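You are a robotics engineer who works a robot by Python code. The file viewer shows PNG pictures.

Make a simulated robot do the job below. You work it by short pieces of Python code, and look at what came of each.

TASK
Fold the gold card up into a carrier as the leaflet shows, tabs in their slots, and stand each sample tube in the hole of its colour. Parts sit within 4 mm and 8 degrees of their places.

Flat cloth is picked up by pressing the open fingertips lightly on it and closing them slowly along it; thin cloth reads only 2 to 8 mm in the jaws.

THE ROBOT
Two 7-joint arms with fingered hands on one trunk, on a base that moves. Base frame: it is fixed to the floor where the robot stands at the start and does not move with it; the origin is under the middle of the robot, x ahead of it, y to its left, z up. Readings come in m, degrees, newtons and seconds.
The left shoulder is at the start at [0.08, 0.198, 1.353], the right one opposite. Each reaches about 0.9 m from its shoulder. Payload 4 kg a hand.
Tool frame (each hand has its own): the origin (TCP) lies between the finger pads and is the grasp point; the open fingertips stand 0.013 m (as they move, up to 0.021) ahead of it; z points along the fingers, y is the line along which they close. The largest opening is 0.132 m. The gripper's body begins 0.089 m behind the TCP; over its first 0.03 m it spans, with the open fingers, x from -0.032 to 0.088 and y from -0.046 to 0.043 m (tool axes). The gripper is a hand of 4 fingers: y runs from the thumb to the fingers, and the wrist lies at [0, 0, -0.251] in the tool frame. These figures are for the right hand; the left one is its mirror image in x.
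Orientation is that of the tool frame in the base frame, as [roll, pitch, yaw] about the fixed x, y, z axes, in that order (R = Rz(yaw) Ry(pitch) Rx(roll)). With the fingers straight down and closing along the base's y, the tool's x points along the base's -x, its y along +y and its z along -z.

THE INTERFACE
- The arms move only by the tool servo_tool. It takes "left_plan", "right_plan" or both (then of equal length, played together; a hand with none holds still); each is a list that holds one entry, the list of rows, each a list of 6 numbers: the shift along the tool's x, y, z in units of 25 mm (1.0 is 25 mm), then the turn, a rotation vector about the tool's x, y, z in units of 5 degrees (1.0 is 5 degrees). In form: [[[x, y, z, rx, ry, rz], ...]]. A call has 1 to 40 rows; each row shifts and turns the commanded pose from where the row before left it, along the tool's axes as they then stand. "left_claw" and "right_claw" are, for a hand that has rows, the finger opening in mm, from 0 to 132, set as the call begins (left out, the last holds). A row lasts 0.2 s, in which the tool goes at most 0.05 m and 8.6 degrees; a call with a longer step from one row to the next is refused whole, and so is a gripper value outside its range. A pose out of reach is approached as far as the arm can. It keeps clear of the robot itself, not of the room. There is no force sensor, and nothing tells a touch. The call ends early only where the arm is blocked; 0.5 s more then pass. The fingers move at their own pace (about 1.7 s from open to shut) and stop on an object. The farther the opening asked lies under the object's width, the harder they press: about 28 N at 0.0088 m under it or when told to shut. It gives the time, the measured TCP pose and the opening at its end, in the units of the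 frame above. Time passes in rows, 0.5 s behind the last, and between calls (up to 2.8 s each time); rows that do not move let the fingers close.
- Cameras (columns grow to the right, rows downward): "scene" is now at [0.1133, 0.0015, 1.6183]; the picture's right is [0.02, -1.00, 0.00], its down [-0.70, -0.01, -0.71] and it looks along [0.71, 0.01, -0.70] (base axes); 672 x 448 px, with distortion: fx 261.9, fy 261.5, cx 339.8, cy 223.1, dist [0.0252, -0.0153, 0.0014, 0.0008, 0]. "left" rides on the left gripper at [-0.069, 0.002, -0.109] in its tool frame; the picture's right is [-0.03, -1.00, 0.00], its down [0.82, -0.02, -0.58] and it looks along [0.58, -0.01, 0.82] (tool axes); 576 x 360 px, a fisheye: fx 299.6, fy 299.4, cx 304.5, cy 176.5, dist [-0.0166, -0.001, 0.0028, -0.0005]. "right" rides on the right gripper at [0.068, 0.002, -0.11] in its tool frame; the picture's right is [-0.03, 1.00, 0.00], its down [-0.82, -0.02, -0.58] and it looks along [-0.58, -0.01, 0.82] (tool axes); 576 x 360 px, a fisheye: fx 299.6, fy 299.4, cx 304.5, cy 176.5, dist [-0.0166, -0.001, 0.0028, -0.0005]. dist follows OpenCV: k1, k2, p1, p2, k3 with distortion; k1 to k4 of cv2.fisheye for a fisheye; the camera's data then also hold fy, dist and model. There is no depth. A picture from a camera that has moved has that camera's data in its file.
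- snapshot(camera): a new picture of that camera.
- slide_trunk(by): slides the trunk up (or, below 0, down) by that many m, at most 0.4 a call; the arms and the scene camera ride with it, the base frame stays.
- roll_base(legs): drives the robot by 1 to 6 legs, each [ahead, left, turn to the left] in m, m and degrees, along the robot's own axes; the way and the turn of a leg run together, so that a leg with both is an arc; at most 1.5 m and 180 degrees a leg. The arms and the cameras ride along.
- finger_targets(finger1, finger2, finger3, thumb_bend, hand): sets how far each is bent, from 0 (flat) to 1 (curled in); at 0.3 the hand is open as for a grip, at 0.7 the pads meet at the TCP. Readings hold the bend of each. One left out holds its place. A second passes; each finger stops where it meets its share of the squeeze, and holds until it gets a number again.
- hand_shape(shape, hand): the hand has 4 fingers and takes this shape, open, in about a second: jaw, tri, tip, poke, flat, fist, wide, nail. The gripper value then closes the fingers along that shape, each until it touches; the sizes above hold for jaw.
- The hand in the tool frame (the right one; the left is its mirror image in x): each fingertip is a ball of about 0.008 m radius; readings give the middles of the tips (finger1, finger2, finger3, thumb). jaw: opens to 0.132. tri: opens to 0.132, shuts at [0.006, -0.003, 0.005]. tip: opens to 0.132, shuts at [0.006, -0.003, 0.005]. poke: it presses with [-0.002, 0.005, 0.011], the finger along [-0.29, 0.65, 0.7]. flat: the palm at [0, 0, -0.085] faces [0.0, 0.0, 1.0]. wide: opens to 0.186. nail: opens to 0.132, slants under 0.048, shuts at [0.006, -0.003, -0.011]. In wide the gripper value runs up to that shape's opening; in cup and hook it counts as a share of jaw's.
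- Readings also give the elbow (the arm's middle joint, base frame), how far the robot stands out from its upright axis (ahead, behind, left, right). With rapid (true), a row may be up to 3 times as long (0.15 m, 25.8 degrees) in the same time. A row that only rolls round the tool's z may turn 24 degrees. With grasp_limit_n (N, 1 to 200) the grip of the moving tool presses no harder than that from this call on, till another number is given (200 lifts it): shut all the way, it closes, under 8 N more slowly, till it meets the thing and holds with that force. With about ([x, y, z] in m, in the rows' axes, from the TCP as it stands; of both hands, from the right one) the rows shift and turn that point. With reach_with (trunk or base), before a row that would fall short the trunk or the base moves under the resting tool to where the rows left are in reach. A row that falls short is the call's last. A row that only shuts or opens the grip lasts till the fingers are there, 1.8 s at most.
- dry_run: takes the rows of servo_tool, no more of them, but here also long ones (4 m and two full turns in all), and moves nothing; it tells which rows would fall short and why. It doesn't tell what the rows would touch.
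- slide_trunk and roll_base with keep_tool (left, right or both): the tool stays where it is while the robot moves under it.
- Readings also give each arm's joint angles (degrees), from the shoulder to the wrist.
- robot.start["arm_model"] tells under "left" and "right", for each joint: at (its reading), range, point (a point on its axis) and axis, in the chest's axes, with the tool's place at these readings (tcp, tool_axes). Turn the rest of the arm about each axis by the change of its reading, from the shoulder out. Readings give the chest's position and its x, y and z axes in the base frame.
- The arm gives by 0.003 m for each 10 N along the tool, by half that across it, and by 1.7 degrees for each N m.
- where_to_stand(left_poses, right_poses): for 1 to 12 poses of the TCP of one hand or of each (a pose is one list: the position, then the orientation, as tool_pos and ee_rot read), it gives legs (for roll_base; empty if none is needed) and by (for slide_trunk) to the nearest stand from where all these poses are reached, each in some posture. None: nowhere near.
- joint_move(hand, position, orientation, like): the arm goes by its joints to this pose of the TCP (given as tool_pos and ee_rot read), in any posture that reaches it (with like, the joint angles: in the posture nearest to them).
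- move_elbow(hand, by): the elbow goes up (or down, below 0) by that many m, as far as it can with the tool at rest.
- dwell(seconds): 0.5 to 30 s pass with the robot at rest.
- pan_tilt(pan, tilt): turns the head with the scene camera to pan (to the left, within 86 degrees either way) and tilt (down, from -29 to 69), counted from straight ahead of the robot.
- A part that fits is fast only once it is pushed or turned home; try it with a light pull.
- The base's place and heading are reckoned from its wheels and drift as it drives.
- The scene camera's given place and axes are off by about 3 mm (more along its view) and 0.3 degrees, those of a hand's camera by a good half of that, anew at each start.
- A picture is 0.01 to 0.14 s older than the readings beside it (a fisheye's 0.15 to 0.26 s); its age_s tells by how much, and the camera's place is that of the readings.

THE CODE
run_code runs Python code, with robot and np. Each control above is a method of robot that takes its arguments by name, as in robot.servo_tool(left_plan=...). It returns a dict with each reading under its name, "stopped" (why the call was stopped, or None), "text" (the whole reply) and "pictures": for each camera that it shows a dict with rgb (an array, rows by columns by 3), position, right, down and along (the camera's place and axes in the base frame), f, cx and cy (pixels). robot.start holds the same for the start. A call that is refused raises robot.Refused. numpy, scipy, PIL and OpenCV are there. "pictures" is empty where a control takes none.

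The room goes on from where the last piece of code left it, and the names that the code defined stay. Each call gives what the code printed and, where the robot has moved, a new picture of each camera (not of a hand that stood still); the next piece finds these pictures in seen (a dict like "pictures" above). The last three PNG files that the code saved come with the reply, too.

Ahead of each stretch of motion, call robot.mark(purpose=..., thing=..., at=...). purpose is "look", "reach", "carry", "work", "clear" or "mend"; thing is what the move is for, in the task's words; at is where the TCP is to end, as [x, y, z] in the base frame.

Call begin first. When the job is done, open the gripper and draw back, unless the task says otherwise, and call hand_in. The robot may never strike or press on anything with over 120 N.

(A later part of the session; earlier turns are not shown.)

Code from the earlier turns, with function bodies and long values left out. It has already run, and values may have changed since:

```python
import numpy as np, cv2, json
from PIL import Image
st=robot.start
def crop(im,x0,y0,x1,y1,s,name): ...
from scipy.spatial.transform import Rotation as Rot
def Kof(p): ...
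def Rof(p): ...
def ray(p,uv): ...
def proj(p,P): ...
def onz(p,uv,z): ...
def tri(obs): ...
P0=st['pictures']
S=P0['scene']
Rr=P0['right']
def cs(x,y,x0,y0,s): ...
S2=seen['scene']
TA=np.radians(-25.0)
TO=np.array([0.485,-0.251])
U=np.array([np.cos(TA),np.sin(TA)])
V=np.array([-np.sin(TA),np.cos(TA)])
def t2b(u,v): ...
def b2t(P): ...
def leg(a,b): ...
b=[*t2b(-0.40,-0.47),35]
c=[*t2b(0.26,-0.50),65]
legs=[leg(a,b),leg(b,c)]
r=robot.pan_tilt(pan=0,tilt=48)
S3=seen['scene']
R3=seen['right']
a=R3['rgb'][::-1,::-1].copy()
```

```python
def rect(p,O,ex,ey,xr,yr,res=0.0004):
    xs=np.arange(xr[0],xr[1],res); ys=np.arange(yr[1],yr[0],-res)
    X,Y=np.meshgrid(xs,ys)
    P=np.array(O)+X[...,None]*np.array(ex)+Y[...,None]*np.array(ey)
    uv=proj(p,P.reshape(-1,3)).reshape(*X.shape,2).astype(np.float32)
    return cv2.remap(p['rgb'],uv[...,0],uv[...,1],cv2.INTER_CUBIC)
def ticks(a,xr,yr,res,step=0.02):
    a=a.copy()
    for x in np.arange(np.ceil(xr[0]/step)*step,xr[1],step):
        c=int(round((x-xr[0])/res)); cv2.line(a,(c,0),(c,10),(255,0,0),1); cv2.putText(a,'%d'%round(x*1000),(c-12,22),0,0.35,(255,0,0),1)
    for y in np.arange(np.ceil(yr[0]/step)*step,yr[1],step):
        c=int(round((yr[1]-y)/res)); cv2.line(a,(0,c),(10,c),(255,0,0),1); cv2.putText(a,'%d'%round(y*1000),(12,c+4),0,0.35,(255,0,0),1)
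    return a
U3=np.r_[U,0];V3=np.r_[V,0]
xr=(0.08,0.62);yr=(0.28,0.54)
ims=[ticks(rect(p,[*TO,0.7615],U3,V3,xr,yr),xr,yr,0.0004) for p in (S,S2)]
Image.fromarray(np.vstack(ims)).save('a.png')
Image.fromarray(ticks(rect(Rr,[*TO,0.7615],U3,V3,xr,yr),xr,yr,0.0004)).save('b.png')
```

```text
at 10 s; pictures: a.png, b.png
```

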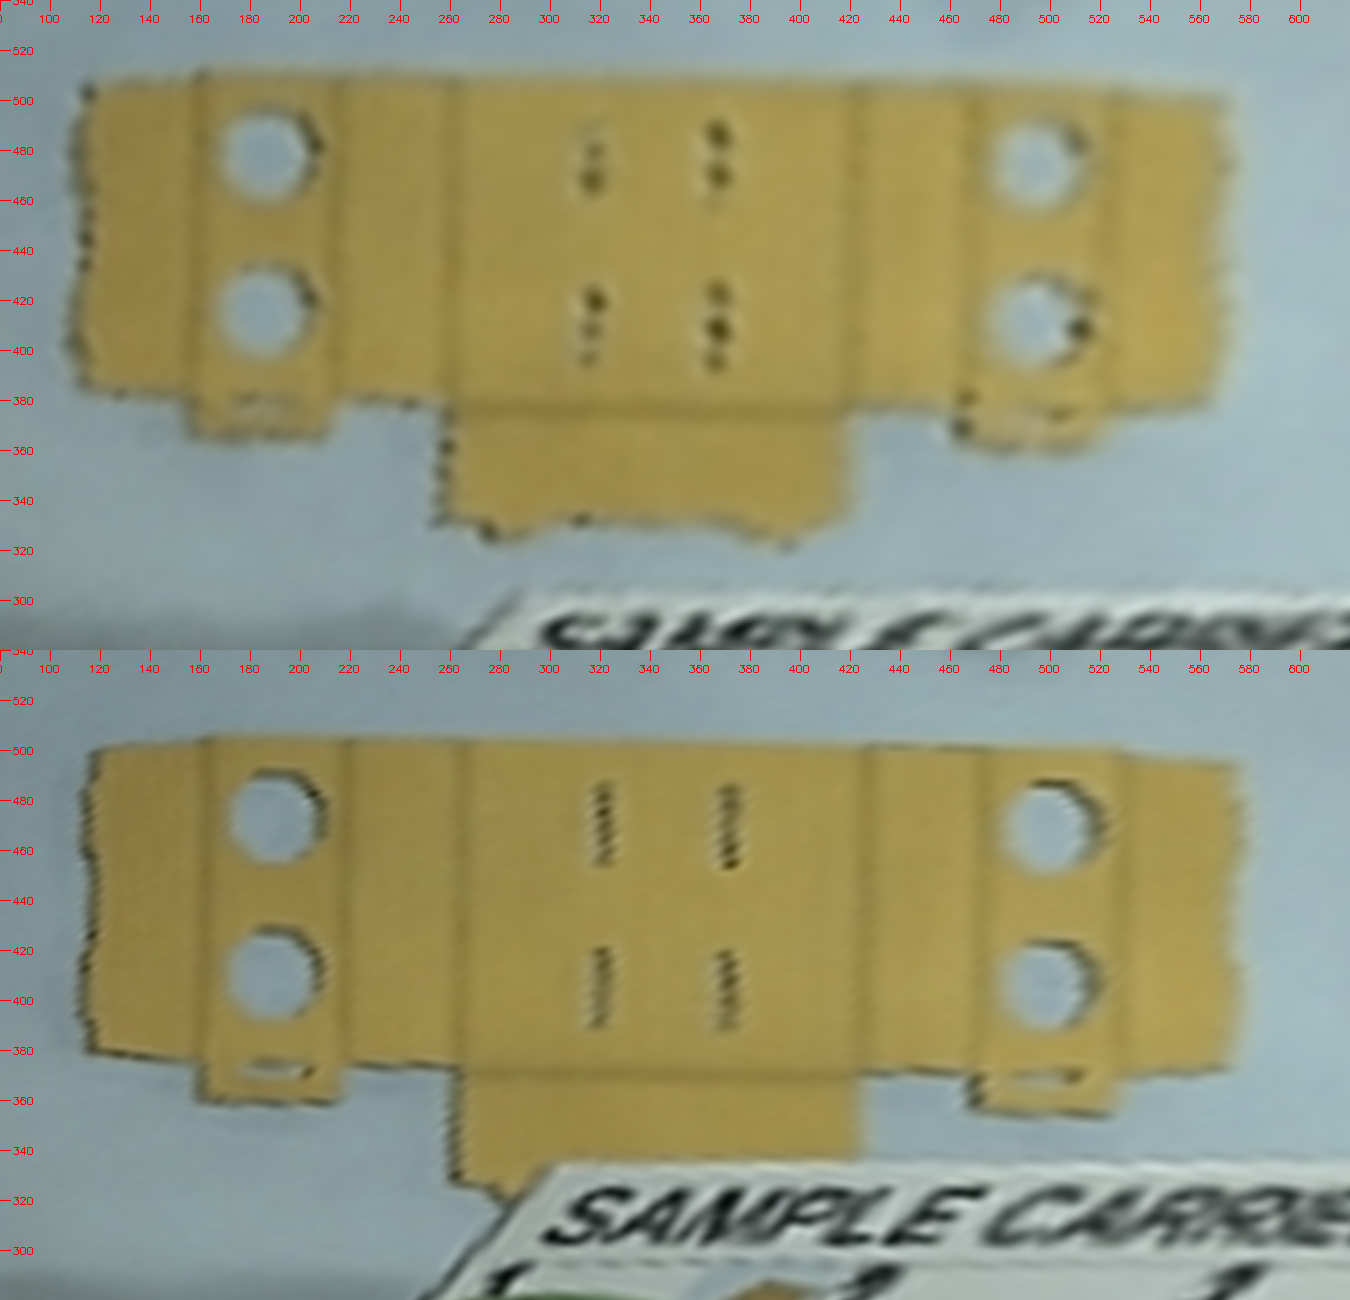

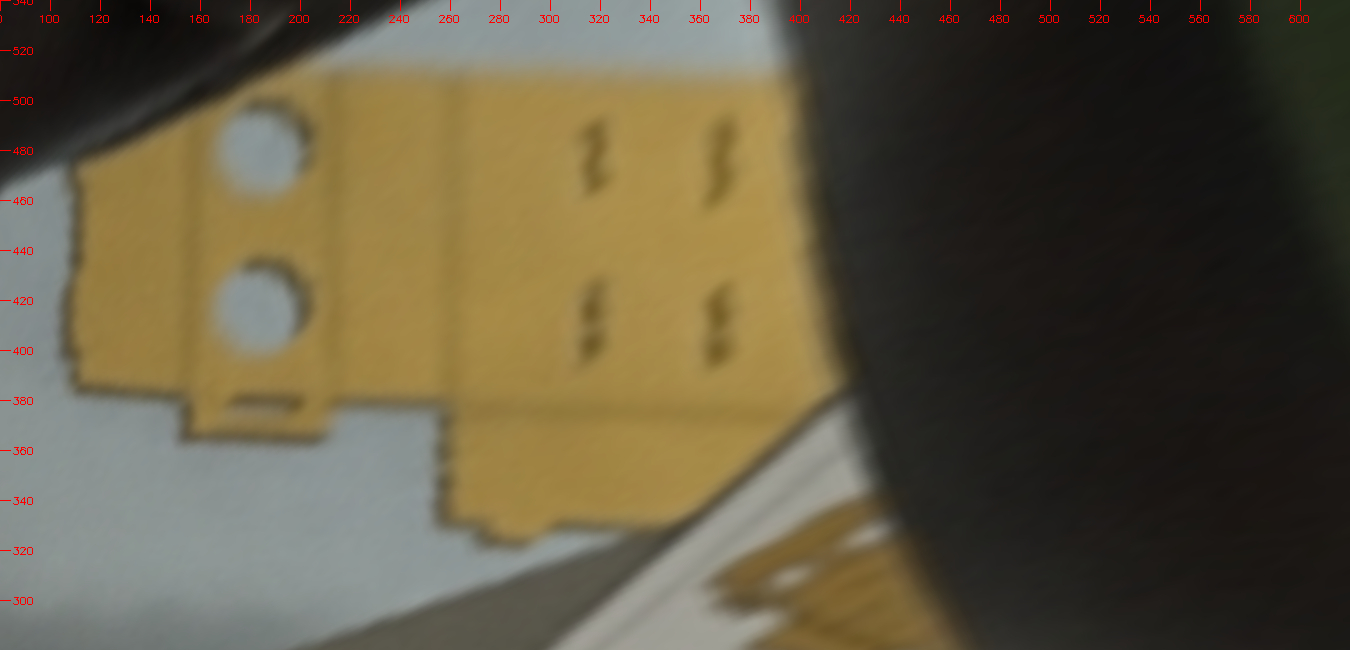

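```python
L0=P0['left']
for z in (0.2,0.3,0.35): print(z,onz(L0,[(340,70),(340,160),(292,160),(383,160),(268,110),(414,110)],z).round(3).tolist())
# tube caps
caps={'red':[(S,cs(373,333,270,130,6)),(S2,cs(122,595,10,150,5)),(S3,(381.5,179))],
'yellow':[(S,cs(529,194,270,130,6)),(S2,cs(183,340,10,150,5)),(S3,(438,183))],
'blue':[(S,cs(729,212,270,130,6)),(S2,cs(431,208,10,150,5)),(S3,(461.5,210.5))],
'green':[(S,cs(911,385,270,130,6)),(S2,cs(746,232,10,150,5)),(R3,(186,272))]}
for k,o in caps.items():
    X,e=tri(o); print(k,b2t(X),e, b2t(onz(o[0][0],o[0][1],0.86)))
print('leaflet foot',b2t(onz(S,[cs(487,937,270,130,6)],0.762)),b2t(onz(Rr,[cs(417,355,150,100,4)],0.762)))
print(b2t(np.array([[0.6279,-0.0671,1.0339],[1.0187,-0.2504,1.0308]])))
AM=st['arm_model']
def fk(h,q,full=False):
    m=AM[h]; R=np.eye(3);t=np.zeros(3);pts=[];ax=[]
    for i in range(7):
        p=np.array(m['point'][i]);a=np.array(m['axis'][i]);a=a/np.linalg.norm(a)
        pts.append(R@p+t);ax.append(R@a)
        Ri=Rot.from_rotvec(a*np.radians(q[i]-m['at'][i])).as_matrix()
        t=R@(p-Ri@p)+t;R=R@Ri
    T=R@np.array(m['tcp'])+t; Rt=R@np.array(m['tool_axes']).T
    return (T,Rt,np.array(pts),np.array(ax)) if full else (T,Rt)
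for h in AM:
    p=np.array(AM[h]['point']);print(np.linalg.norm(np.diff(p,axis=0),axis=1))
crop(S3['rgb'],255,165,672,380,3,'a.png')
```

```text
0.2 [[0.211, 0.008, 0.2], [-0.105, -0.018, 0.2], [-0.109, 0.148, 0.2], [-0.099, -0.171, 0.2], [0.075, 0.224, 0.2], [0.097, -0.247, 0.2]]
0.3 [[0.237, 0.021, 0.3], [-0.042, -0.002, 0.3], [-0.046, 0.144, 0.3], [-0.038, -0.137, 0.3], [0.117, 0.212, 0.3], [0.137, -0.204, 0.3]]
0.35 [[0.251, 0.028, 0.35], [-0.011, 0.006, 0.35], [-0.015, 0.143, 0.35], [-0.007, -0.12, 0.35], [0.137, 0.206, 0.35], [0.156, -0.183, 0.35]]
red [0.4726 0.5585 0.8604] [array([1. , 0.3]), array([-1.4,  1.1]), array([ 0.2, -0.3])] [[0.4729 0.564  0.86  ]]
yellow [0.724  0.5291 0.8578] [array([0.9, 0.5]), array([-1.1,  0.8]), array([ 0.4, -0.6])] [[0.7231 0.5343 0.86  ]]
blue [0.7722 0.356  0.8599] [array([1.1, 0.4]), array([0. , 1.3]), array([ 0.7, -1.5])] [[0.7732 0.3622 0.86  ]]
green [0.5911 0.1519 0.8629] [array([1. , 0.4]), array([-0.5,  1.2]), array([-1.8,  2. ])] [[0.5959 0.157  0.86  ]]
leaflet foot [[0.0584 0.2718 0.762 ]] [[0.0578 0.0751 0.762 ]]
[[0.0518 0.2271 1.0339]
 [0.4834 0.2261 1.0308]]
[0.1001 0.1679 0.1718 0.104  0.2075 0.07  ]
[0.1001 0.1679 0.1718 0.1041 0.2074 0.07  ]
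at 10 s; pictures: a.png
```

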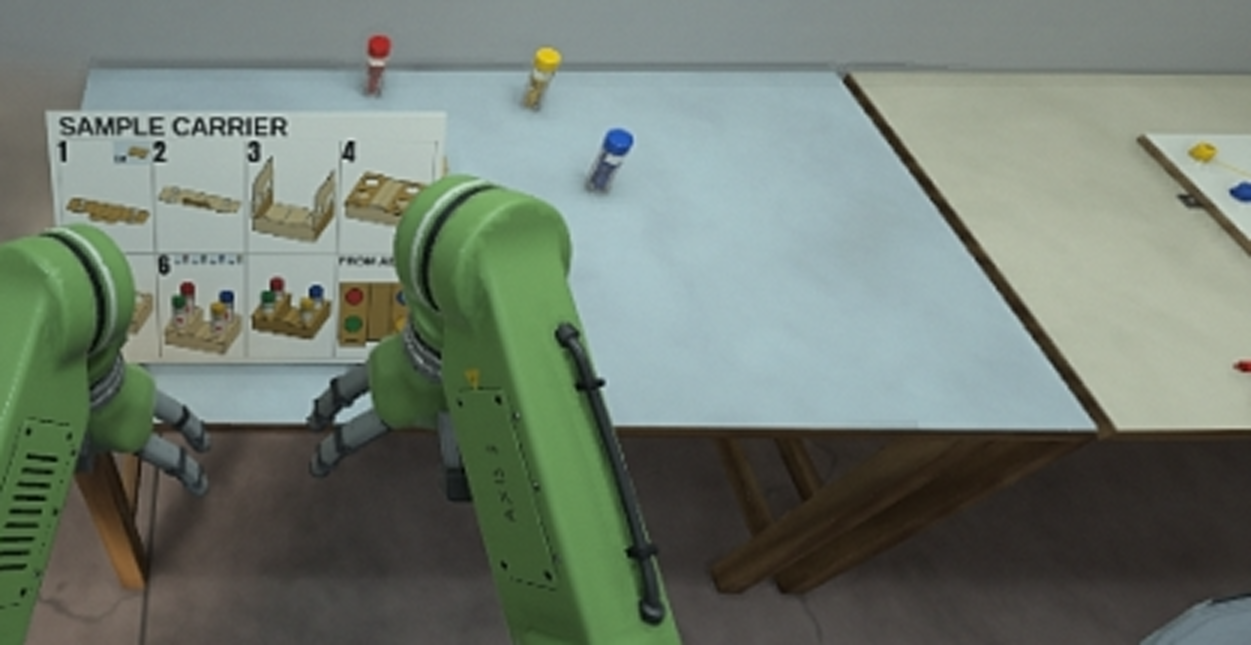

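```python
print('legs',b2t(onz(S3,[(492,358),(301,361),(517,360)],0.0)))
from scipy.optimize import minimize
from scipy.interpolate import CubicSpline
card=np.array([(-231,66),(231,66),(231,-66),(183,-66),(183,-80),(127,-80),(127,-66),(81,-66),(81,-112),(66,-120),(-66,-120),(-81,-112),(-81,-66),(-127,-66),(-127,-80),(-183,-80),(-183,-66),(-231,-66)])/1000.
def segd(P,A,B):
    P=P[:,None];d=B-A;t=np.clip(((P-A)*d).sum(-1)/(d*d).sum(-1),0,1)
    return np.linalg.norm(P-A-t[...,None]*d,axis=-1).min(1)
from matplotlib.path import Path
tubes={'red':(0.473,0.560),'yellow':(0.724,0.530),'blue':(0.772,0.358),'green':(0.593,0.153)}
TP=np.array(list(tubes.values()))
leaf=np.array([(0.058,0.075),(0.485,0.07),(0.485,0.272),(0.058,0.275)])
def R2(a): a=np.radians(a);return np.array([[np.cos(a),-np.sin(a)],[np.sin(a),np.cos(a)]])
def sd(P,poly):
    d=segd(P,poly,np.roll(poly,-1,0)); return np.where(Path(poly).contains_points(P),-d,d)
def clr(q):
    c=card@R2(q[2]).T+q[:2]
    return np.r_[sd(TP,c)-0.015,min(sd(leaf,c).min(),sd(c,leaf).min()),0.625-c[:,1].max()]
q0=np.array([0.343,0.440,-1.0]);q1=np.array([0.83,0.14,-22.])
def path(x,n=40):
    W=np.vstack([q0,x.reshape(-1,3)*[1,1,200],q1]);return CubicSpline(np.linspace(0,1,len(W)),W,bc_type='natural')(np.linspace(0,1,n))
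def cost(x):
    Q=path(x);C=np.array([clr(q) for q in Q])
    return np.log(np.exp(-C/0.004).sum())*0.004+3*((np.diff(Q*[1,1,1/250],2,axis=0))**2).sum()
x0=np.array([[0.47,0.41,-10/200],[0.6,0.33,-28/200],[0.72,0.23,-30/200]]).ravel()
res=minimize(cost,x0,method='BFGS',options=dict(maxiter=40))
Q=path(res.x);print(np.c_[Q,[clr(q) for q in Q]][::3].round(3))
import matplotlib;matplotlib.use('Agg');import matplotlib.pyplot as plt
plt.figure(figsize=(12,7))
for q in Q[::3]:
    c=card@R2(q[2]).T+q[:2];plt.fill(c[:,0],c[:,1],fill=False,lw=.6)
plt.fill(*leaf.T,'gray')
for k,p in tubes.items(): plt.gca().add_patch(plt.Circle(p,0.015,color=k))
plt.plot([0,1.22,1.22,0,0],[0,-0.028,0.59,0.625,0]);plt.axis('equal');plt.savefig('a.png');plt.close()
```

```text
legs [[1.1235 0.0252 0.    ]
 [0.0517 0.0309 0.    ]
 [1.2585 0.0126 0.    ]]
Traceback (most recent call last):
  File "code10", line 9, in <module>
    from matplotlib.path import Path
ModuleNotFoundError: No module named 'matplotlib'
at 10 s; pictures: none, as the robot has not moved
```

```python
tubes={'red':(0.473,0.560),'yellow':(0.724,0.530),'blue':(0.772,0.358),'green':(0.593,0.153)}
TP=np.array(list(tubes.values()))
leaf=np.array([(0.058,0.075),(0.485,0.07),(0.485,0.272),(0.058,0.275)])
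def R2(a): a=np.radians(a);return np.array([[np.cos(a),-np.sin(a)],[np.sin(a),np.cos(a)]])
def inside(P,poly):
    A=poly;B=np.roll(poly,-1,0);x=P[:,0:1];y=P[:,1:2]
    c=((A[:,1]>y)!=(B[:,1]>y))&(x<(B[:,0]-A[:,0])*(y-A[:,1])/(B[:,1]-A[:,1]+1e-15)+A[:,0])
    return c.sum(1)%2==1
def sd(P,poly):
    d=segd(P,poly,np.roll(poly,-1,0)); return np.where(inside(P,poly),-d,d)
def clr(q):
    c=card@R2(q[2]).T+q[:2]
    return np.r_[sd(TP,c)-0.015,min(sd(leaf,c).min(),sd(c,leaf).min()),0.625-c[:,1].max()]
q0=np.array([0.343,0.440,-1.0]);q1=np.array([0.83,0.14,-22.])
def path(x,n=40):
    W=np.vstack([q0,x.reshape(-1,3)*[1,1,200],q1]);return CubicSpline(np.linspace(0,1,len(W)),W,bc_type='natural')(np.linspace(0,1,n))
def cost(x):
    Q=path(x);C=np.array([clr(q) for q in Q])
    return np.log(np.exp(-C/0.004).sum())*0.004+3*((np.diff(Q*[1,1,1/250],2,axis=0))**2).sum()
x0=np.array([[0.47,0.41,-10/200],[0.6,0.33,-28/200],[0.72,0.23,-30/200]]).ravel()
res=minimize(cost,x0,method='BFGS',options=dict(maxiter=40))
Q=path(res.x);print(np.c_[Q,[clr(q) for q in Q]][::3].round(3))
def drawplan(Q):
    im=np.full((760,1300,3),255,np.uint8);f=lambda P:(np.c_[np.array(P)[:,0]*1000+30,680-np.array(P)[:,1]*1000]).astype(np.int32)
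    for q in Q: cv2.polylines(im,[f(card@R2(q[2]).T+q[:2])],True,(200,150,0),1)
    cv2.fillPoly(im,[f(leaf)],(150,150,150))
    for p in TP: cv2.circle(im,tuple(f([p])[0].tolist()),15,(255,0,0),-1)
    cv2.polylines(im,[f([(0,0),(1.22,-0.028),(1.24,0.59),(0,0.625)])],True,(0,0,0),1)
    Image.fromarray(im).save('a.png')
drawplan(Q[::3])
```

```text
[[  0.343   0.44   -1.      0.041   0.137   0.185   0.2     0.046   0.115]
 [  0.382   0.445 -11.539   0.05    0.107   0.153   0.166   0.042   0.069]
 [  0.423   0.445 -20.996   0.044   0.108   0.111   0.134   0.037   0.036]
 [  0.468   0.435 -28.286   0.032   0.124   0.059   0.109   0.026   0.022]
 [  0.518   0.411 -32.516   0.021   0.13    0.014   0.084   0.015   0.034]
 [  0.571   0.376 -34.425   0.015   0.133   0.018   0.072   0.014   0.064]
 [  0.623   0.337 -35.596   0.02    0.135   0.023   0.035   0.016   0.1  ]
 [  0.671   0.3   -37.55    0.071   0.134   0.027   0.029   0.053   0.132]
 [  0.712   0.269 -40.223   0.124   0.127   0.026   0.03    0.064   0.157]
 [  0.746   0.241 -41.964   0.171   0.12    0.024   0.032   0.078   0.181]
 [  0.774   0.214 -41.062   0.208   0.125   0.026   0.039   0.084   0.209]
 [  0.796   0.189 -36.729   0.237   0.152   0.04    0.055   0.086   0.245]
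 [  0.814   0.165 -29.971   0.268   0.193   0.066   0.025   0.096   0.288]
 [  0.83    0.14  -22.      0.305   0.241   0.099  -0.004   0.106   0.337]]
at 10 s; pictures: a.png
```

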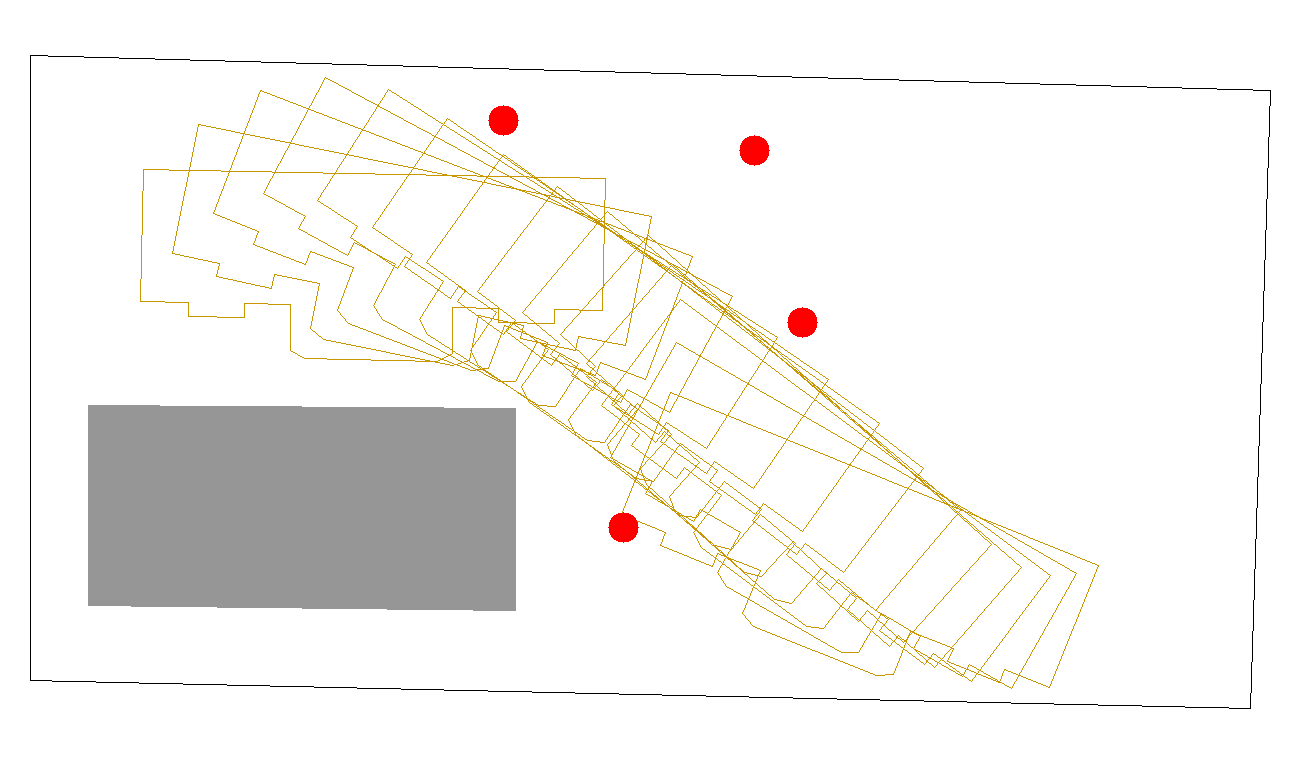

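```python
def Rz(a): return Rot.from_euler('z',a,degrees=True).as_matrix()
def Rx(a): return Rot.from_euler('x',a,degrees=True).as_matrix()
def Ry(a): return Rot.from_euler('y',a,degrees=True).as_matrix()
def ik(h,T,R,q0,it=60):
    rg=np.array(AM[h]['range'],float);q=np.array(q0,float)
    for _ in range(it):
        t,r,pts,ax=fk(h,q,True)
        e=np.r_[T-t,0.25*Rot.from_matrix(R@r.T).as_rotvec()]
        if np.linalg.norm(e)<2e-4: break
        J=np.vstack([np.cross(ax,t-pts).T,0.25*ax.T])
        mid=rg.mean(1);half=(rg[:,1]-rg[:,0])/2
        w=np.clip(1-((q-mid)/half)**8,0.02,1)
        Jw=J*w
        dq=w*(J.T@np.linalg.solve(Jw@J.T+1e-4*np.eye(6),e))
        dq=np.degrees(dq);dq*=min(1,10/np.abs(dq).max())
        q=np.clip(q+dq,rg[:,0]+1,rg[:,1]-1)
    return q,np.linalg.norm(e)
# table-frame poses: Rdown(yaw): yaw=90 is the start orientation for a robot facing +v
def Rdown(yaw): return Rz(yaw)@np.diag([-1.,1,-1])
def simarm(h,stand,zc,poses,q):
    Rc=Rz(stand[2]);c=np.array([stand[0],stand[1],zc]);out=[]
    for T,R in poses:
        q,e=ik(h,Rc.T@(np.array(T)-c),Rc.T@R,q);_,_,pts,_=fk(h,q,True)
        out.append((q.copy(),e,pts@Rc.T+c))
    return out
def interp(a,b,n):
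    dr=Rot.from_matrix(b[1]@a[1].T).as_rotvec()
    return [(np.array(a[0])+(np.array(b[0])-a[0])*s,Rot.from_rotvec(dr*s).as_matrix()@a[1]) for s in np.arange(1,n+1)/n]
stand=(0.80,-0.15,90)
g=np.array([0.155,-0.018])
ps=[(np.r_[q[:2]+R2(q[2])@g,0.772],Rdown(90+q[2])) for q in Q[:28:3]]
p_start=(np.array([0.68,0.22,0.96]),Rdown(90))
poses=interp(p_start,(ps[0][0]+[0,0,0.06],ps[0][1]),5)+ps
for (T,R),(q,e,pts) in zip(poses,simarm('left',stand,1.354,poses,r['left_joint angles'])):
    print(T.round(3),q.round(0),round(e,4),pts[3].round(2),pts[5].round(2), segd(np.array([[0.485,0.226,1.03]]),pts[3:4],pts[5:6]).round(3))
```

```text
[0.644 0.26  0.934] [  -7.  -33.   70.   76.  119.  149. -144.] 0.0001 [ 0.61 -0.03  1.1 ] [0.64 0.26 1.19] [0.204]
[0.607 0.3   0.909] [  -1.  -22.   60.   71.  124.  142. -145.] 0.0001 [0.6  0.   1.09] [0.61 0.3  1.16] [0.163]
[0.571 0.34  0.883] [   4.  -10.   51.   65.  130.  134. -145.] 0.0001 [0.59 0.04 1.09] [0.57 0.34 1.13] [0.128]
[0.534 0.379 0.858] [   9.    3.   40.   57.  136.  125. -143.] 0.0 [0.58 0.08 1.09] [0.53 0.38 1.11] [0.1]
[0.498 0.419 0.832] [  12.   17.   29.   47.  142.  114. -141.] 0.0 [0.56 0.12 1.1 ] [0.5  0.42 1.08] [0.084]
[0.498 0.419 0.772] [  12.   23.   17.   42.  149.  100. -134.] 0.0 [0.56 0.13 1.1 ] [0.5  0.42 1.02] [0.065]
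[0.53  0.396 0.772] [   9.   14.   23.   49.  147.  104. -143.] 0.0001 [0.58 0.1  1.08] [0.53 0.4  1.02] [0.074]
[0.561 0.373 0.772] [   5.    6.   28.   54.  146.  107. -150.] 0.0 [0.59 0.07 1.07] [0.56 0.37 1.02] [0.091]
[0.596 0.346 0.772] [   1.   -1.   32.   60.  145.  109. -154.] 0.0 [0.6  0.04 1.06] [0.6  0.35 1.02] [0.113]
[0.639 0.313 0.772] [  -5.   -9.   34.   66.  144.  111. -153.] 0.0 [0.61 0.01 1.05] [0.64 0.31 1.02] [0.145]
[0.688 0.274 0.772] [ -14.  -15.   36.   72.  143.  113. -147.] 0.0001 [ 0.61 -0.02  1.05] [0.69 0.27 1.02] [0.186]
[0.739 0.232 0.772] [ -24.  -19.   36.   76.  143.  113. -139.] 0.0001 [ 0.61 -0.05  1.04] [0.74 0.23 1.02] [0.229]
[0.783 0.192 0.772] [ -34.  -22.   35.   79.  143.  114. -131.] 0.0001 [ 0.61 -0.06  1.04] [0.78 0.19 1.02] [0.265]
[0.818 0.155 0.772] [ -44.  -23.   35.   81.  142.  114. -124.] 0.0 [ 0.61 -0.07  1.04] [0.82 0.15 1.02] [0.29]
[0.849 0.124 0.772] [ -52.  -22.   34.   81.  142.  114. -118.] 0.0 [ 0.61 -0.07  1.04] [0.85 0.12 1.02] [0.306]
at 10 s; pictures: none, as the robot has not moved
```

```python
q1=np.array([0.915,0.035,-1.3])
def path(x,n=60):
    W=np.vstack([q0,x.reshape(-1,3)*[1,1,200],q1]);return CubicSpline(np.linspace(0,1,len(W)),W,bc_type='natural')(np.linspace(0,1,n))
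def cost(x):
    Q=path(x,45);C=np.array([clr(q) for q in Q])
    return np.log(np.exp(-C/0.003).sum())*0.003+3*((np.diff(Q*[1,1,1/250],2,axis=0))**2).sum()
x0=np.array([[0.44,0.43,-20/200],[0.55,0.38,-33/200],[0.66,0.30,-38/200],[0.77,0.22,-38/200],[0.86,0.13,-25/200]]).ravel()
res=minimize(cost,x0,method='BFGS',options=dict(maxiter=50))
Q=path(res.x);print(np.c_[Q,[clr(q) for q in Q]][::4].round(3));drawplan(Q[::3])
def dragpose(q,gx,tilt,z):
    return (np.r_[q[:2]+R2(q[2])@[gx,0],z],Rz(q[2])@Ry(tilt)@Rdown(180))
for stand,zc,tilt in [((0.64,-0.13,92),1.33,20),((0.64,-0.13,92),1.354,20),((0.63,-0.15,95),1.28,20)]:
    print(stand,zc,tilt)
    ps=[dragpose(q,0.19,tilt,0.778) for q in Q[::6]]+[dragpose(Q[-1],0.19,tilt,0.778)]
    p_start=(np.r_[np.array(stand[:2])+R2(stand[2])@[0.367,-0.126],zc-0.347],Rdown(stand[2]))
    poses=interp(p_start,(ps[0][0]+[0,0,0.1],ps[0][1]),4)+ps
    for (T,R),(q,e,pts) in zip(poses,simarm('right',stand,zc,poses,r['right_joint angles'])):
        print(T.round(3),q.round(0),round(e,4),pts[3].round(2),pts[5].round(2), segd(np.array([[0.485,0.226,1.03]]),pts[3:4],pts[5:6]).round(3))
```

```text
[[  0.343   0.44   -1.      0.041   0.137   0.185   0.2     0.046   0.115]
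 [  0.366   0.448  -5.651   0.041   0.113   0.167   0.19    0.05    0.088]
 [  0.392   0.453 -11.365   0.04    0.094   0.145   0.174   0.05    0.062]
 [  0.425   0.451 -19.088   0.037   0.094   0.113   0.148   0.044   0.036]
 [  0.468   0.438 -27.515   0.03    0.119   0.061   0.114   0.029   0.022]
 [  0.526   0.406 -33.328   0.018   0.131   0.014   0.081   0.015   0.037]
 [  0.602   0.354 -34.482   0.016   0.133   0.019   0.049   0.014   0.086]
 [  0.681   0.294 -33.132   0.083   0.14    0.023   0.031   0.045   0.149]
 [  0.749   0.24  -32.062   0.167   0.151   0.031   0.027   0.048   0.206]
 [  0.801   0.198 -31.503   0.234   0.162   0.04    0.052   0.085   0.25 ]
 [  0.841   0.162 -29.847   0.287   0.187   0.055   0.043   0.123   0.291]
 [  0.871   0.131 -26.053   0.332   0.226   0.08    0.031   0.15    0.334]
 [  0.892   0.103 -20.559   0.372   0.271   0.116   0.052   0.167   0.379]
 [  0.905   0.077 -14.008   0.411   0.319   0.16    0.075   0.18    0.428]
 [  0.912   0.053  -6.854   0.453   0.371   0.205   0.082   0.195   0.479]]
(0.64, -0.13, 92) 1.33 20
[0.698 0.29  0.957] [-18. -26.  67.  81. 112. 161.  16.] 0.0 [0.81 0.02 1.08] [0.72 0.28 1.21] [0.293]
[0.643 0.339 0.931] [-20.  -2.  37.  88. 124. 153.   7.] 0.0 [0.79 0.06 1.04] [0.69 0.32 1.18] [0.256]
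[0.588 0.388 0.904] [-21.  15.  18.  83. 143. 135.   1.] 0.0001 [0.77 0.11 1.05] [0.65 0.37 1.15] [0.231]
[0.533 0.437 0.878] [-22.  32.   7.  65. 159. 116. -11.] 0.0001 [0.74 0.16 1.08] [0.62 0.44 1.11] [0.219]
[0.533 0.437 0.778] [-22.  41. -12.  57. 163.  93.  -5.] 0.0461 [0.74 0.16 1.07] [0.62 0.43 1.02] [0.208]
[0.566 0.424 0.778] [-20.  33. -12.  70. 163.  97.  -1.] 0.0285 [0.77 0.13 1.05] [0.65 0.41 1.02] [0.223]
[0.604 0.389 0.778] [-18.  21. -12.  87. 163. 101.   8.] 0.0067 [0.79 0.07 1.01] [0.69 0.36 1.01] [0.235]
[0.658 0.327 0.778] [-16.   5. -11. 106. 161. 103.  17.] 0.0 [ 0.82 -0.01  0.99] [0.73 0.28 1.01] [0.253]
[0.758 0.246 0.778] [  1. -12. -11. 123. 162. 107.   3.] 0.0001 [ 0.84 -0.11  1.  ] [0.83 0.2  1.01] [0.346]
[0.877 0.164 0.778] [ 37. -19. -12. 128. 158. 122. -42.] 0.0 [ 0.77 -0.13  1.01] [0.95 0.12 1.01] [0.442]
[0.963 0.098 0.778] [ 66. -15. -11. 125. 143. 141. -83.] 0.0 [ 0.76 -0.08  1.  ] [1.04 0.05 1.01] [0.413]
[1.025 0.056 0.778] [  79.   -7.  -10.  118.  128.  155. -111.] 0.0 [ 0.8  -0.05  0.99] [1.1  0.02 1.01] [0.423]
[1.07  0.036 0.778] [  83.   -4.    1.  104.  118.  163. -130.] 0.0002 [ 0.85 -0.04  0.99] [1.15 0.01 1.01] [0.452]
[1.095 0.03  0.778] [  82.   -5.   12.   92.  114.  163. -141.] 0.0002 [ 0.88 -0.04  1.  ] [1.18 0.01 1.01] [0.473]
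[1.105 0.031 0.778] [  80.   -4.   16.   87.  112.  163. -149.] 0.0 [ 0.89 -0.03  1.01] [1.19 0.03 1.01] [0.481]
(0.64, -0.13, 92) 1.354 20
[0.698 0.29  0.975] [-18. -25.  64.  83. 112. 161.  17.] 0.0 [0.81 0.02 1.09] [0.72 0.28 1.22] [0.303]
[0.643 0.339 0.943] [-20.  -1.  32.  90. 126. 150.   9.] 0.0002 [0.79 0.06 1.06] [0.69 0.32 1.19] [0.262]
[0.588 0.388 0.91 ] [-21.  15.  15.  83. 146. 130.   3.] 0.0001 [0.77 0.1  1.07] [0.65 0.37 1.15] [0.235]
[0.533 0.437 0.878] [-22.  33.   3.  64. 162. 111.  -9.] 0.0001 [0.74 0.16 1.1 ] [0.62 0.44 1.11] [0.222]
[0.533 0.437 0.778] [-22.  43. -12.  50. 163.  86.  -4.] 0.0637 [0.74 0.17 1.1 ] [0.62 0.43 1.02] [0.209]
[0.566 0.424 0.778] [-20.  34. -12.  65. 163.  92.   1.] 0.0447 [0.76 0.13 1.07] [0.65 0.41 1.02] [0.223]
[0.604 0.389 0.778] [-18.  22. -12.  83. 163.  96.   9.] 0.0224 [0.79 0.07 1.04] [0.68 0.36 1.02] [0.234]
[0.658 0.327 0.778] [-16.   6. -12. 102. 163.  98.  18.] 0.0031 [ 0.82 -0.01  1.02] [0.73 0.28 1.01] [0.253]
[0.758 0.246 0.778] [  1. -11. -12. 119. 163. 101.   5.] 0.0117 [ 0.84 -0.11  1.02] [0.83 0.2  1.01] [0.345]
[0.877 0.164 0.778] [ 37. -18. -13. 124. 162. 116. -40.] 0.0 [ 0.77 -0.13  1.03] [0.95 0.12 1.01] [0.442]
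[0.963 0.098 0.778] [ 66. -14. -13. 121. 148. 133. -79.] 0.0 [ 0.76 -0.08  1.02] [1.04 0.05 1.01] [0.412]
[1.025 0.056 0.778] [  79.   -6.  -12.  114.  136.  145. -103.] 0.0 [ 0.8  -0.05  1.02] [1.1  0.02 1.01] [0.421]
[1.07  0.036 0.778] [  83.    2.  -12.  107.  128.  151. -120.] 0.0 [ 0.85 -0.04  1.01] [1.15 0.01 1.01] [0.451]
[1.095 0.03  0.778] [  82.    7.  -12.  101.  123.  153. -133.] 0.0001 [ 0.88 -0.04  1.02] [1.18 0.01 1.01] [0.472]
[1.105 0.031 0.778] [  80.   10.  -12.   98.  119.  155. -142.] 0.0 [ 0.89 -0.03  1.02] [1.19 0.03 1.01] [0.481]
(0.63, -0.15, 95) 1.28 20
[0.676 0.279 0.919] [-16. -28.  73.  77. 111. 162.  15.] 0.0 [0.8  0.01 1.04] [0.7  0.27 1.17] [0.255]
[0.628 0.332 0.906] [-17.  -6.  48.  81. 121. 156.   2.] 0.0 [0.77 0.06 1.01] [0.67 0.31 1.15] [0.231]
[0.581 0.384 0.892] [-17.  13.  28.  79. 138. 143.  -6.] 0.0001 [0.75 0.11 1.01] [0.65 0.37 1.13] [0.215]
[0.533 0.437 0.878] [-17.  31.  14.  65. 154. 127. -16.] 0.0 [0.73 0.16 1.04] [0.62 0.44 1.11] [0.209]
[0.533 0.437 0.778] [-17.  41. -12.  66. 163. 105. -10.] 0.0123 [0.74 0.15 1.02] [0.62 0.43 1.01] [0.203]
[0.566 0.424 0.778] [-15.  33. -11.  78. 162. 110.  -6.] 0.0001 [0.76 0.12 1.  ] [0.65 0.41 1.01] [0.221]
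[0.604 0.389 0.778] [-13.  21.  -9.  93. 158. 114.   2.] 0.0 [0.78 0.07 0.97] [0.69 0.36 1.01] [0.234]
[0.658 0.327 0.778] [-10.   6.  -7. 111. 155. 117.  10.] 0.0 [ 0.81 -0.01  0.94] [0.73 0.28 1.01] [0.253]
[0.758 0.246 0.778] [  7. -11.  -7. 127. 155. 122.  -6.] 0.0001 [ 0.82 -0.1   0.94] [0.83 0.2  1.01] [0.346]
[0.877 0.164 0.778] [ 42. -18.  -5. 132. 147. 140. -52.] 0.0 [ 0.77 -0.12  0.95] [0.95 0.12 1.01] [0.439]
[0.963 0.098 0.778] [ 69. -22.  11. 119. 126. 163. -98.] 0.0002 [ 0.77 -0.08  0.95] [1.04 0.05 1.01] [0.423]
[1.025 0.056 0.778] [  81.  -30.   42.   92.  122.  163. -116.] 0.0001 [ 0.8  -0.06  0.98] [1.1  0.02 1.01] [0.431]
[1.07  0.036 0.778] [  85.  -26.   51.   76.  118.  163. -129.] 0.0 [ 0.85 -0.05  0.99] [1.15 0.01 1.01] [0.458]
[1.095 0.03  0.778] [  84.  -21.   53.   67.  115.  163. -139.] 0.0001 [ 0.88 -0.04  1.  ] [1.18 0.01 1.01] [0.477]
[1.105 0.031 0.778] [  82.  -19.   55.   62.  113.  162. -147.] 0.0 [ 0.89 -0.04  1.01] [1.19 0.03 1.01] [0.485]
at 10 s; pictures: a.png
```

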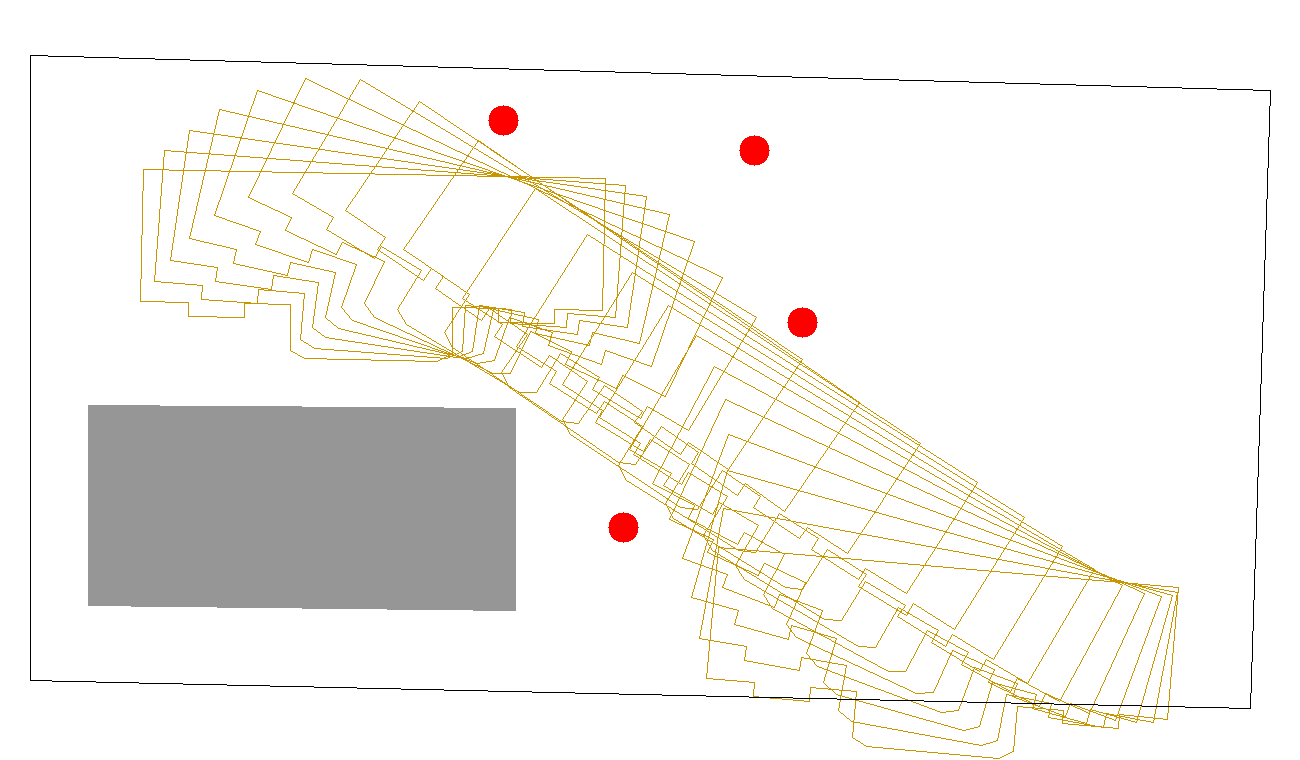

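```python
for stand,zc,gx in [((0.62,-0.12,90),1.28,0.185),((0.62,-0.13,93),1.25,0.185)]:
    print(stand,zc)
    ps=[dragpose(q,gx,0,0.772) for q in Q[::6]]+[dragpose(Q[-1],gx,0,0.772)]
    p_start=(np.r_[np.array(stand[:2])+R2(stand[2])@[0.367,-0.126],zc-0.347],Rdown(stand[2]))
    poses=interp(p_start,(ps[0][0]+[0,0,0.1],ps[0][1]),4)+ps
    for (T,R),(q,e,pts) in zip(poses,simarm('right',stand,zc,poses,r['right_joint angles'])):
        print(T.round(3),q.round(0),round(e,4),pts[3].round(2),pts[5].round(2), segd(np.array([[0.485,0.226,1.03]]),pts[3:4],pts[5:6]).round(3))
```

```text
(0.62, -0.12, 90) 1.28
[0.691 0.294 0.918] [-21. -30.  82.  65. 107. 162.  16.] 0.0001 [0.79 0.03 1.06] [0.69 0.29 1.17] [0.255]
[0.637 0.342 0.903] [-25.  -8.  64.  61. 111. 159.   1.] 0.0001 [0.76 0.08 1.05] [0.64 0.34 1.15] [0.213]
[0.582 0.389 0.887] [-29.  13.  43.  58. 119. 149.  -9.] 0.0001 [0.72 0.13 1.05] [0.58 0.39 1.14] [0.181]
[0.528 0.437 0.872] [-31.  34.  23.  48. 131. 133. -16.] 0.0001 [0.69 0.18 1.08] [0.53 0.44 1.12] [0.162]
[0.528 0.437 0.772] [-31.  40.   6.  44. 145. 109.  -3.] 0.0 [0.69 0.18 1.06] [0.53 0.44 1.02] [0.147]
[0.561 0.425 0.772] [-29.  30.  11.  53. 141. 116.  -2.] 0.0 [0.71 0.16 1.03] [0.56 0.42 1.02] [0.163]
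[0.599 0.391 0.772] [-27.  17.  18.  65. 136. 125.   2.] 0.0 [0.74 0.12 1.  ] [0.6  0.39 1.02] [0.177]
[0.653 0.33  0.772] [-24.  -0.  25.  81. 130. 134.   5.] 0.0 [0.78 0.05 0.98] [0.65 0.33 1.02] [0.196]
[0.754 0.249 0.772] [-12. -23.  31.  99. 128. 138.  -5.] 0.0 [ 0.82 -0.05  0.96] [0.75 0.25 1.02] [0.27]
[0.873 0.166 0.772] [ 15. -40.  33. 111. 131. 133. -31.] 0.0 [ 0.79 -0.13  0.98] [0.87 0.17 1.02] [0.39]
[0.959 0.101 0.772] [ 45. -44.  36. 111. 133. 130. -60.] 0.0 [ 0.74 -0.12  0.99] [0.96 0.1  1.02] [0.425]
[1.02  0.058 0.772] [ 64. -42.  41. 105. 133. 130. -83.] 0.0 [ 0.75 -0.08  0.99] [1.02 0.06 1.02] [0.402]
[1.065 0.038 0.772] [  72.  -37.   44.   97.  132.  131. -100.] 0.0 [ 0.77 -0.05  0.98] [1.07 0.04 1.02] [0.406]
[1.091 0.031 0.772] [  75.  -34.   46.   92.  132.  131. -112.] 0.0001 [ 0.8  -0.05  0.98] [1.09 0.03 1.02] [0.416]
[1.1   0.031 0.772] [  76.  -33.   48.   89.  133.  131. -122.] 0.0002 [ 0.8  -0.04  0.99] [1.1  0.03 1.02] [0.421]
(0.62, -0.13, 93) 1.25
[0.677 0.292 0.895] [-19. -31.  85.  63. 107. 162.  15.] 0.0 [0.79 0.03 1.04] [0.68 0.29 1.15] [0.232]
[0.627 0.34  0.888] [-23. -10.  70.  56. 110. 159.  -0.] 0.0001 [0.75 0.08 1.03] [0.63 0.34 1.14] [0.199]
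[0.578 0.388 0.88 ] [-26.  11.  51.  53. 116. 152. -13.] 0.0 [0.72 0.13 1.04] [0.58 0.39 1.13] [0.173]
[0.528 0.437 0.872] [-28.  32.  30.  46. 127. 138. -21.] 0.0001 [0.68 0.18 1.06] [0.53 0.44 1.12] [0.157]
[0.528 0.437 0.772] [-28.  36.  13.  47. 141. 117.  -7.] 0.0001 [0.69 0.17 1.03] [0.53 0.44 1.02] [0.145]
[0.561 0.425 0.772] [-25.  27.  18.  54. 137. 124.  -6.] 0.0001 [0.71 0.15 1.01] [0.56 0.42 1.02] [0.162]
[0.599 0.391 0.772] [-23.  15.  25.  65. 132. 132.  -3.] 0.0 [0.73 0.12 0.98] [0.6  0.39 1.02] [0.177]
[0.653 0.33  0.772] [-20.  -4.  33.  80. 125. 141.  -1.] 0.0 [0.77 0.05 0.95] [0.65 0.33 1.02] [0.196]
[0.754 0.249 0.772] [ -8. -27.  41.  97. 122. 145. -12.] 0.0 [ 0.81 -0.04  0.95] [0.75 0.25 1.02] [0.27]
[0.873 0.166 0.772] [ 19. -44.  43. 110. 127. 139. -37.] 0.0 [ 0.79 -0.12  0.96] [0.87 0.17 1.02] [0.39]
[0.959 0.101 0.772] [ 49. -49.  46. 109. 129. 136. -65.] 0.0 [ 0.74 -0.11  0.97] [0.96 0.1  1.02] [0.423]
[1.02  0.058 0.772] [ 67. -47.  52. 102. 129. 135. -87.] 0.0002 [ 0.75 -0.07  0.97] [1.02 0.06 1.02] [0.402]
[1.065 0.038 0.772] [  76.  -42.   56.   93.  129.  135. -103.] 0.0 [ 0.78 -0.05  0.97] [1.07 0.04 1.02] [0.407]
[1.091 0.031 0.772] [  78.  -39.   58.   87.  130.  135. -115.] 0.0001 [ 0.8  -0.05  0.97] [1.09 0.03 1.02] [0.417]
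[1.1   0.031 0.772] [  79.  -38.   60.   84.  130.  134. -124.] 0.0 [ 0.81 -0.04  0.98] [1.1  0.03 1.02] [0.422]
at 10 s; pictures: none, as the robot has not moved
```

```python
CMD={}
def Rrpy(e): return Rot.from_euler('xyz',e,degrees=True).as_matrix()
def meas(h,rr=None):
    rr=rr or LAST; return (np.array(rr[h+'_tool_pos'],float),Rrpy(rr[h+'_ee_rot']))
def sync(*hs):
    for h in hs or ('left','right'): CMD[h]=meas(h)
LAST=r; sync()
def rows_of(h,poses):
    p,R=CMD[h];out=[]
    for T,Rn in poses:
        out.append([*map(float,R.T@(T-p)/0.025),*map(float,Rot.from_matrix(R.T@Rn).as_rotvec(degrees=True)/5)]);p,R=np.array(T),Rn
    return out
def brief(rr):
    print('t',rr['time_s'],'stopped',rr['stopped'])
    for h in('left','right'):
        p,R=meas(h,rr);c=CMD[h]
        print(' ',h,'pos',p,'err mm',((p-c[0])*1000).round(1),'deg',Rot.from_matrix(R@c[1].T).as_rotvec(degrees=True).round(1),'w',rr[h+'_width'],'q',rr[h+'_joint angles'])
def go(left=None,right=None,dry=False,**kw):
    global LAST
    pl={h:list(v) for h,v in(('left',left),('right',right)) if v is not None}
    n=max(len(v) for v in pl.values())
    for v in pl.values(): v+= [v[-1]]*(n-len(v))
    if dry:
        rr=robot.dry_run(**{h+'_plan':[rows_of(h,v)] for h,v in pl.items()});print(rr['text']);return rr
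    rr=robot.servo_tool(**{h+'_plan':[rows_of(h,v)] for h,v in pl.items()},**kw)
    for h,v in pl.items(): CMD[h]=(np.array(v[-1][0]),v[-1][1])
    LAST=rr;brief(rr);return rr
def traj(way,dp=0.04,da=7.5,ease=True,n=None):
    # way: list of poses; smooth-timed polyline, sampled at row rate
    P=np.array([w[0] for w in way]);Rs=Rot.from_matrix([w[1] for w in way])
    seg=np.maximum(np.linalg.norm(np.diff(P,axis=0),axis=1)/dp,np.degrees((Rs[1:]*Rs[:-1].inv()).magnitude())/da)+1e-6
    s=np.r_[0,np.cumsum(seg)]
    if n is None: n=int(np.ceil(s[-1]+(1 if ease else 0)))
    w=np.ones(n)
    if ease and n>2: w[0]=w[-1]=0.5
    t=np.clip(np.cumsum(w)/w.sum()*s[-1],0,s[-1])
    from scipy.spatial.transform import Slerp
    Rm=Slerp(s,Rs)(t).as_matrix()
    return [(np.array([np.interp(x,s,P[:,k]) for k in range(3)]),Rm[i]) for i,x in enumerate(t)]
def rotabout(pose,c,rv):
    M=Rot.from_rotvec(rv,degrees=True).as_matrix();return (c+M@(pose[0]-c),M@pose[1])
def chest(rr=None):
    rr=rr or LAST;return np.array(rr['chest position']),np.array(rr['chest axes']).T
c,Rc=chest();print(Rc)
c,Rc=np.array(r['chest position']),Rz(r['robot x, y, heading'][2])
sh=c+Rc@[0.0786,0.1976,0]
way=[rotabout(CMD['left'],sh,[0,0,a]) for a in np.linspace(0,92,20)]
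robot.mark(purpose="clear",thing="left arm, away from the leaflet",at=way[-1][0].tolist())
go(left=traj(way))
r=robot.slide_trunk(by=-0.08)
a=r['robot x, y, heading'];b=[*t2b(0.62,-0.125),65]
robot.mark(purpose="reach",thing="gold card",at=[*t2b(0.528,0.437),0.772])
r=robot.roll_base(legs=[leg(a,b)]);print(r['stopped'],r['robot x, y, heading'],b)
r=robot.pan_tilt(pan=0,tilt=66);LAST=r;sync();print(r['text'])
```

```text
[[ 0.4428 -0.8966  0.0005]
 [ 0.8966  0.4428  0.0008]
 [-0.001   0.0001  1.    ]]
t 11.9 stopped None
  left pos [ 0.4651 -0.3718  0.9615] err mm [331.9  91.2   0.9] deg [  0.2  -0.1 -70.5] w 0.1318 q [6.5, -46.8, 80.8, 79.4, 118.8, 149.2, -136.2]
  right pos [ 0.7838 -0.539   1.0071] err mm [-0.3  0.2  0. ] deg [0. 0. 0.] w 0.132 q [-13.8, -50.1, 91.0, 77.0, 106.5, 163.2, 30.2]
None [0.9864, -0.6423, 65.0] [np.float64(0.9940835452451354), np.float64(-0.6263117956588149), 65]
time_s: 31.7
left_tool_pos: [0.9404, -0.212, 0.8874]
left_ee_rot: [-177.5, 0.4, -97.9]
left_width: 0.1319
left_shape: jaw
left_bend: [0.3, 0.3, 0.3, 0.3]
left_fingertips: [[-0.0173, 0.0736, 0.0053], [0.0183, 0.0747, 0.005], [0.0175, -0.0741, 0.0049], [-0.0212, -0.075, 0.0044]]
left_joint angles: [8.0, -47.8, 79.7, 82.0, 121.4, 149.3, -140.6]
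left_elbow: [0.8436, -0.4891, 1.0486]
right_tool_pos: [1.2585, -0.3667, 0.9283]
right_ee_rot: [180.0, 0.1, -115.4]
right_width: 0.132
right_shape: jaw
right_bend: [0.3, 0.3, 0.3, 0.3]
right_fingertips: [[0.0179, 0.0737, 0.0054], [-0.0182, 0.0738, 0.005], [-0.0181, -0.0734, 0.005], [0.0177, -0.0734, 0.0051]]
right_joint angles: [-13.8, -49.1, 89.1, 78.0, 105.8, 163.9, 29.5]
right_elbow: [1.2, -0.645, 1.0656]
trunk travel left (down, up): [-0.692, 0.148]
robot x, y, heading: [0.9864, -0.6422, 65.0]
stands out: [0.459, 0.275, 0.314, 0.294]
chest position: [0.9879, -0.6445, 1.2839]
chest axes: [[0.428, 0.9038, 0.0015], [-0.9038, 0.428, 0.0005], [-0.0002, -0.0015, 1.0]]
head pan, tilt: [0.0, 66.1]
at 32 s; pictures: scene, right, left
```

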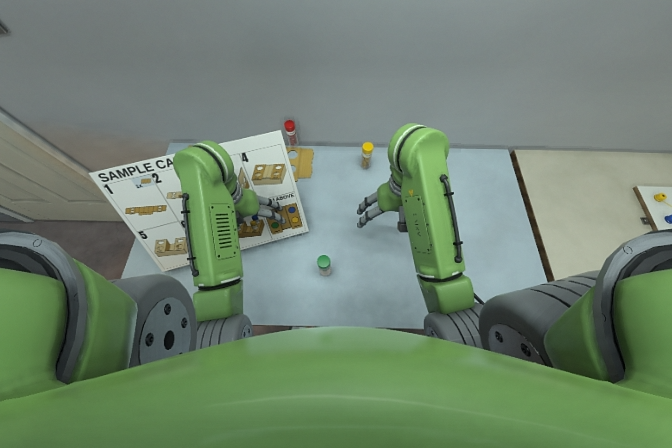

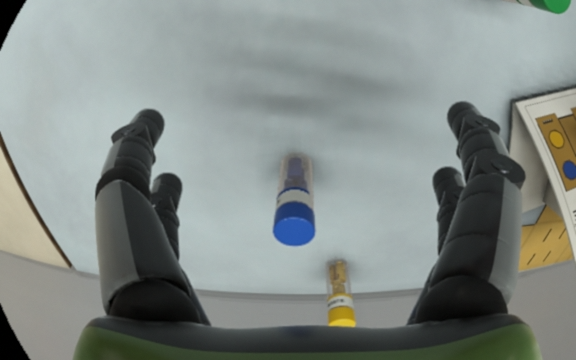

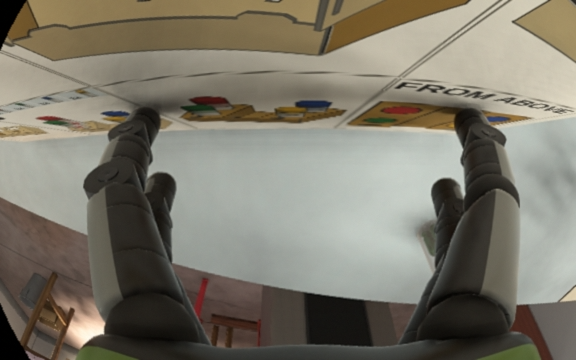

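```python
S4=seen['scene'];R4=seen['right'];L4=seen['left']
crop(S4['rgb'],80,110,400,290,4,'a.png')
crop(R4['rgb'],456,60,576,300,5,'b.png')
print('left TCP',b2t(meas('left')[0]),'right',b2t(meas('right')[0]))
print('top corners',b2t(onz(S4,[(89.5,173),(280,130)],1.032)))
print('bottom corners',b2t(onz(S4,[(163,272),(309,231)],0.763)))
print('bottom right (hand cam)',b2t(onz(R4,[(512,99)],0.763)))
print('tubes',b2t(onz(S4,[(289.5,124),(368,146),(324,261)],0.86)))
print('table edge',b2t(onz(S4,[(170,142),(510,150),(260,325),(420,328),(548,282)],0.76)))
```

```text
left TCP [0.3963 0.2278 0.8874] right [0.7499 0.222  0.9283]
top corners [[0.0691 0.289  1.032 ]
 [0.4803 0.4109 1.032 ]]
bottom corners [[0.1094 0.1307 0.763 ]
 [0.5278 0.256  0.763 ]]
bottom right (hand cam) [[0.5148 0.248  0.763 ]]
tubes [[0.4596 0.6005 0.86  ]
 [0.7152 0.5069 0.86  ]
 [0.5823 0.1317 0.86  ]]
table edge [[ 0.004   0.6144  0.76  ]
 [ 1.2377  0.5684  0.76  ]
 [ 0.4069 -0.0159  0.76  ]
 [ 0.8372 -0.026   0.76  ]
 [ 1.218   0.0958  0.76  ]]
at 32 s; pictures: a.png, b.png
```

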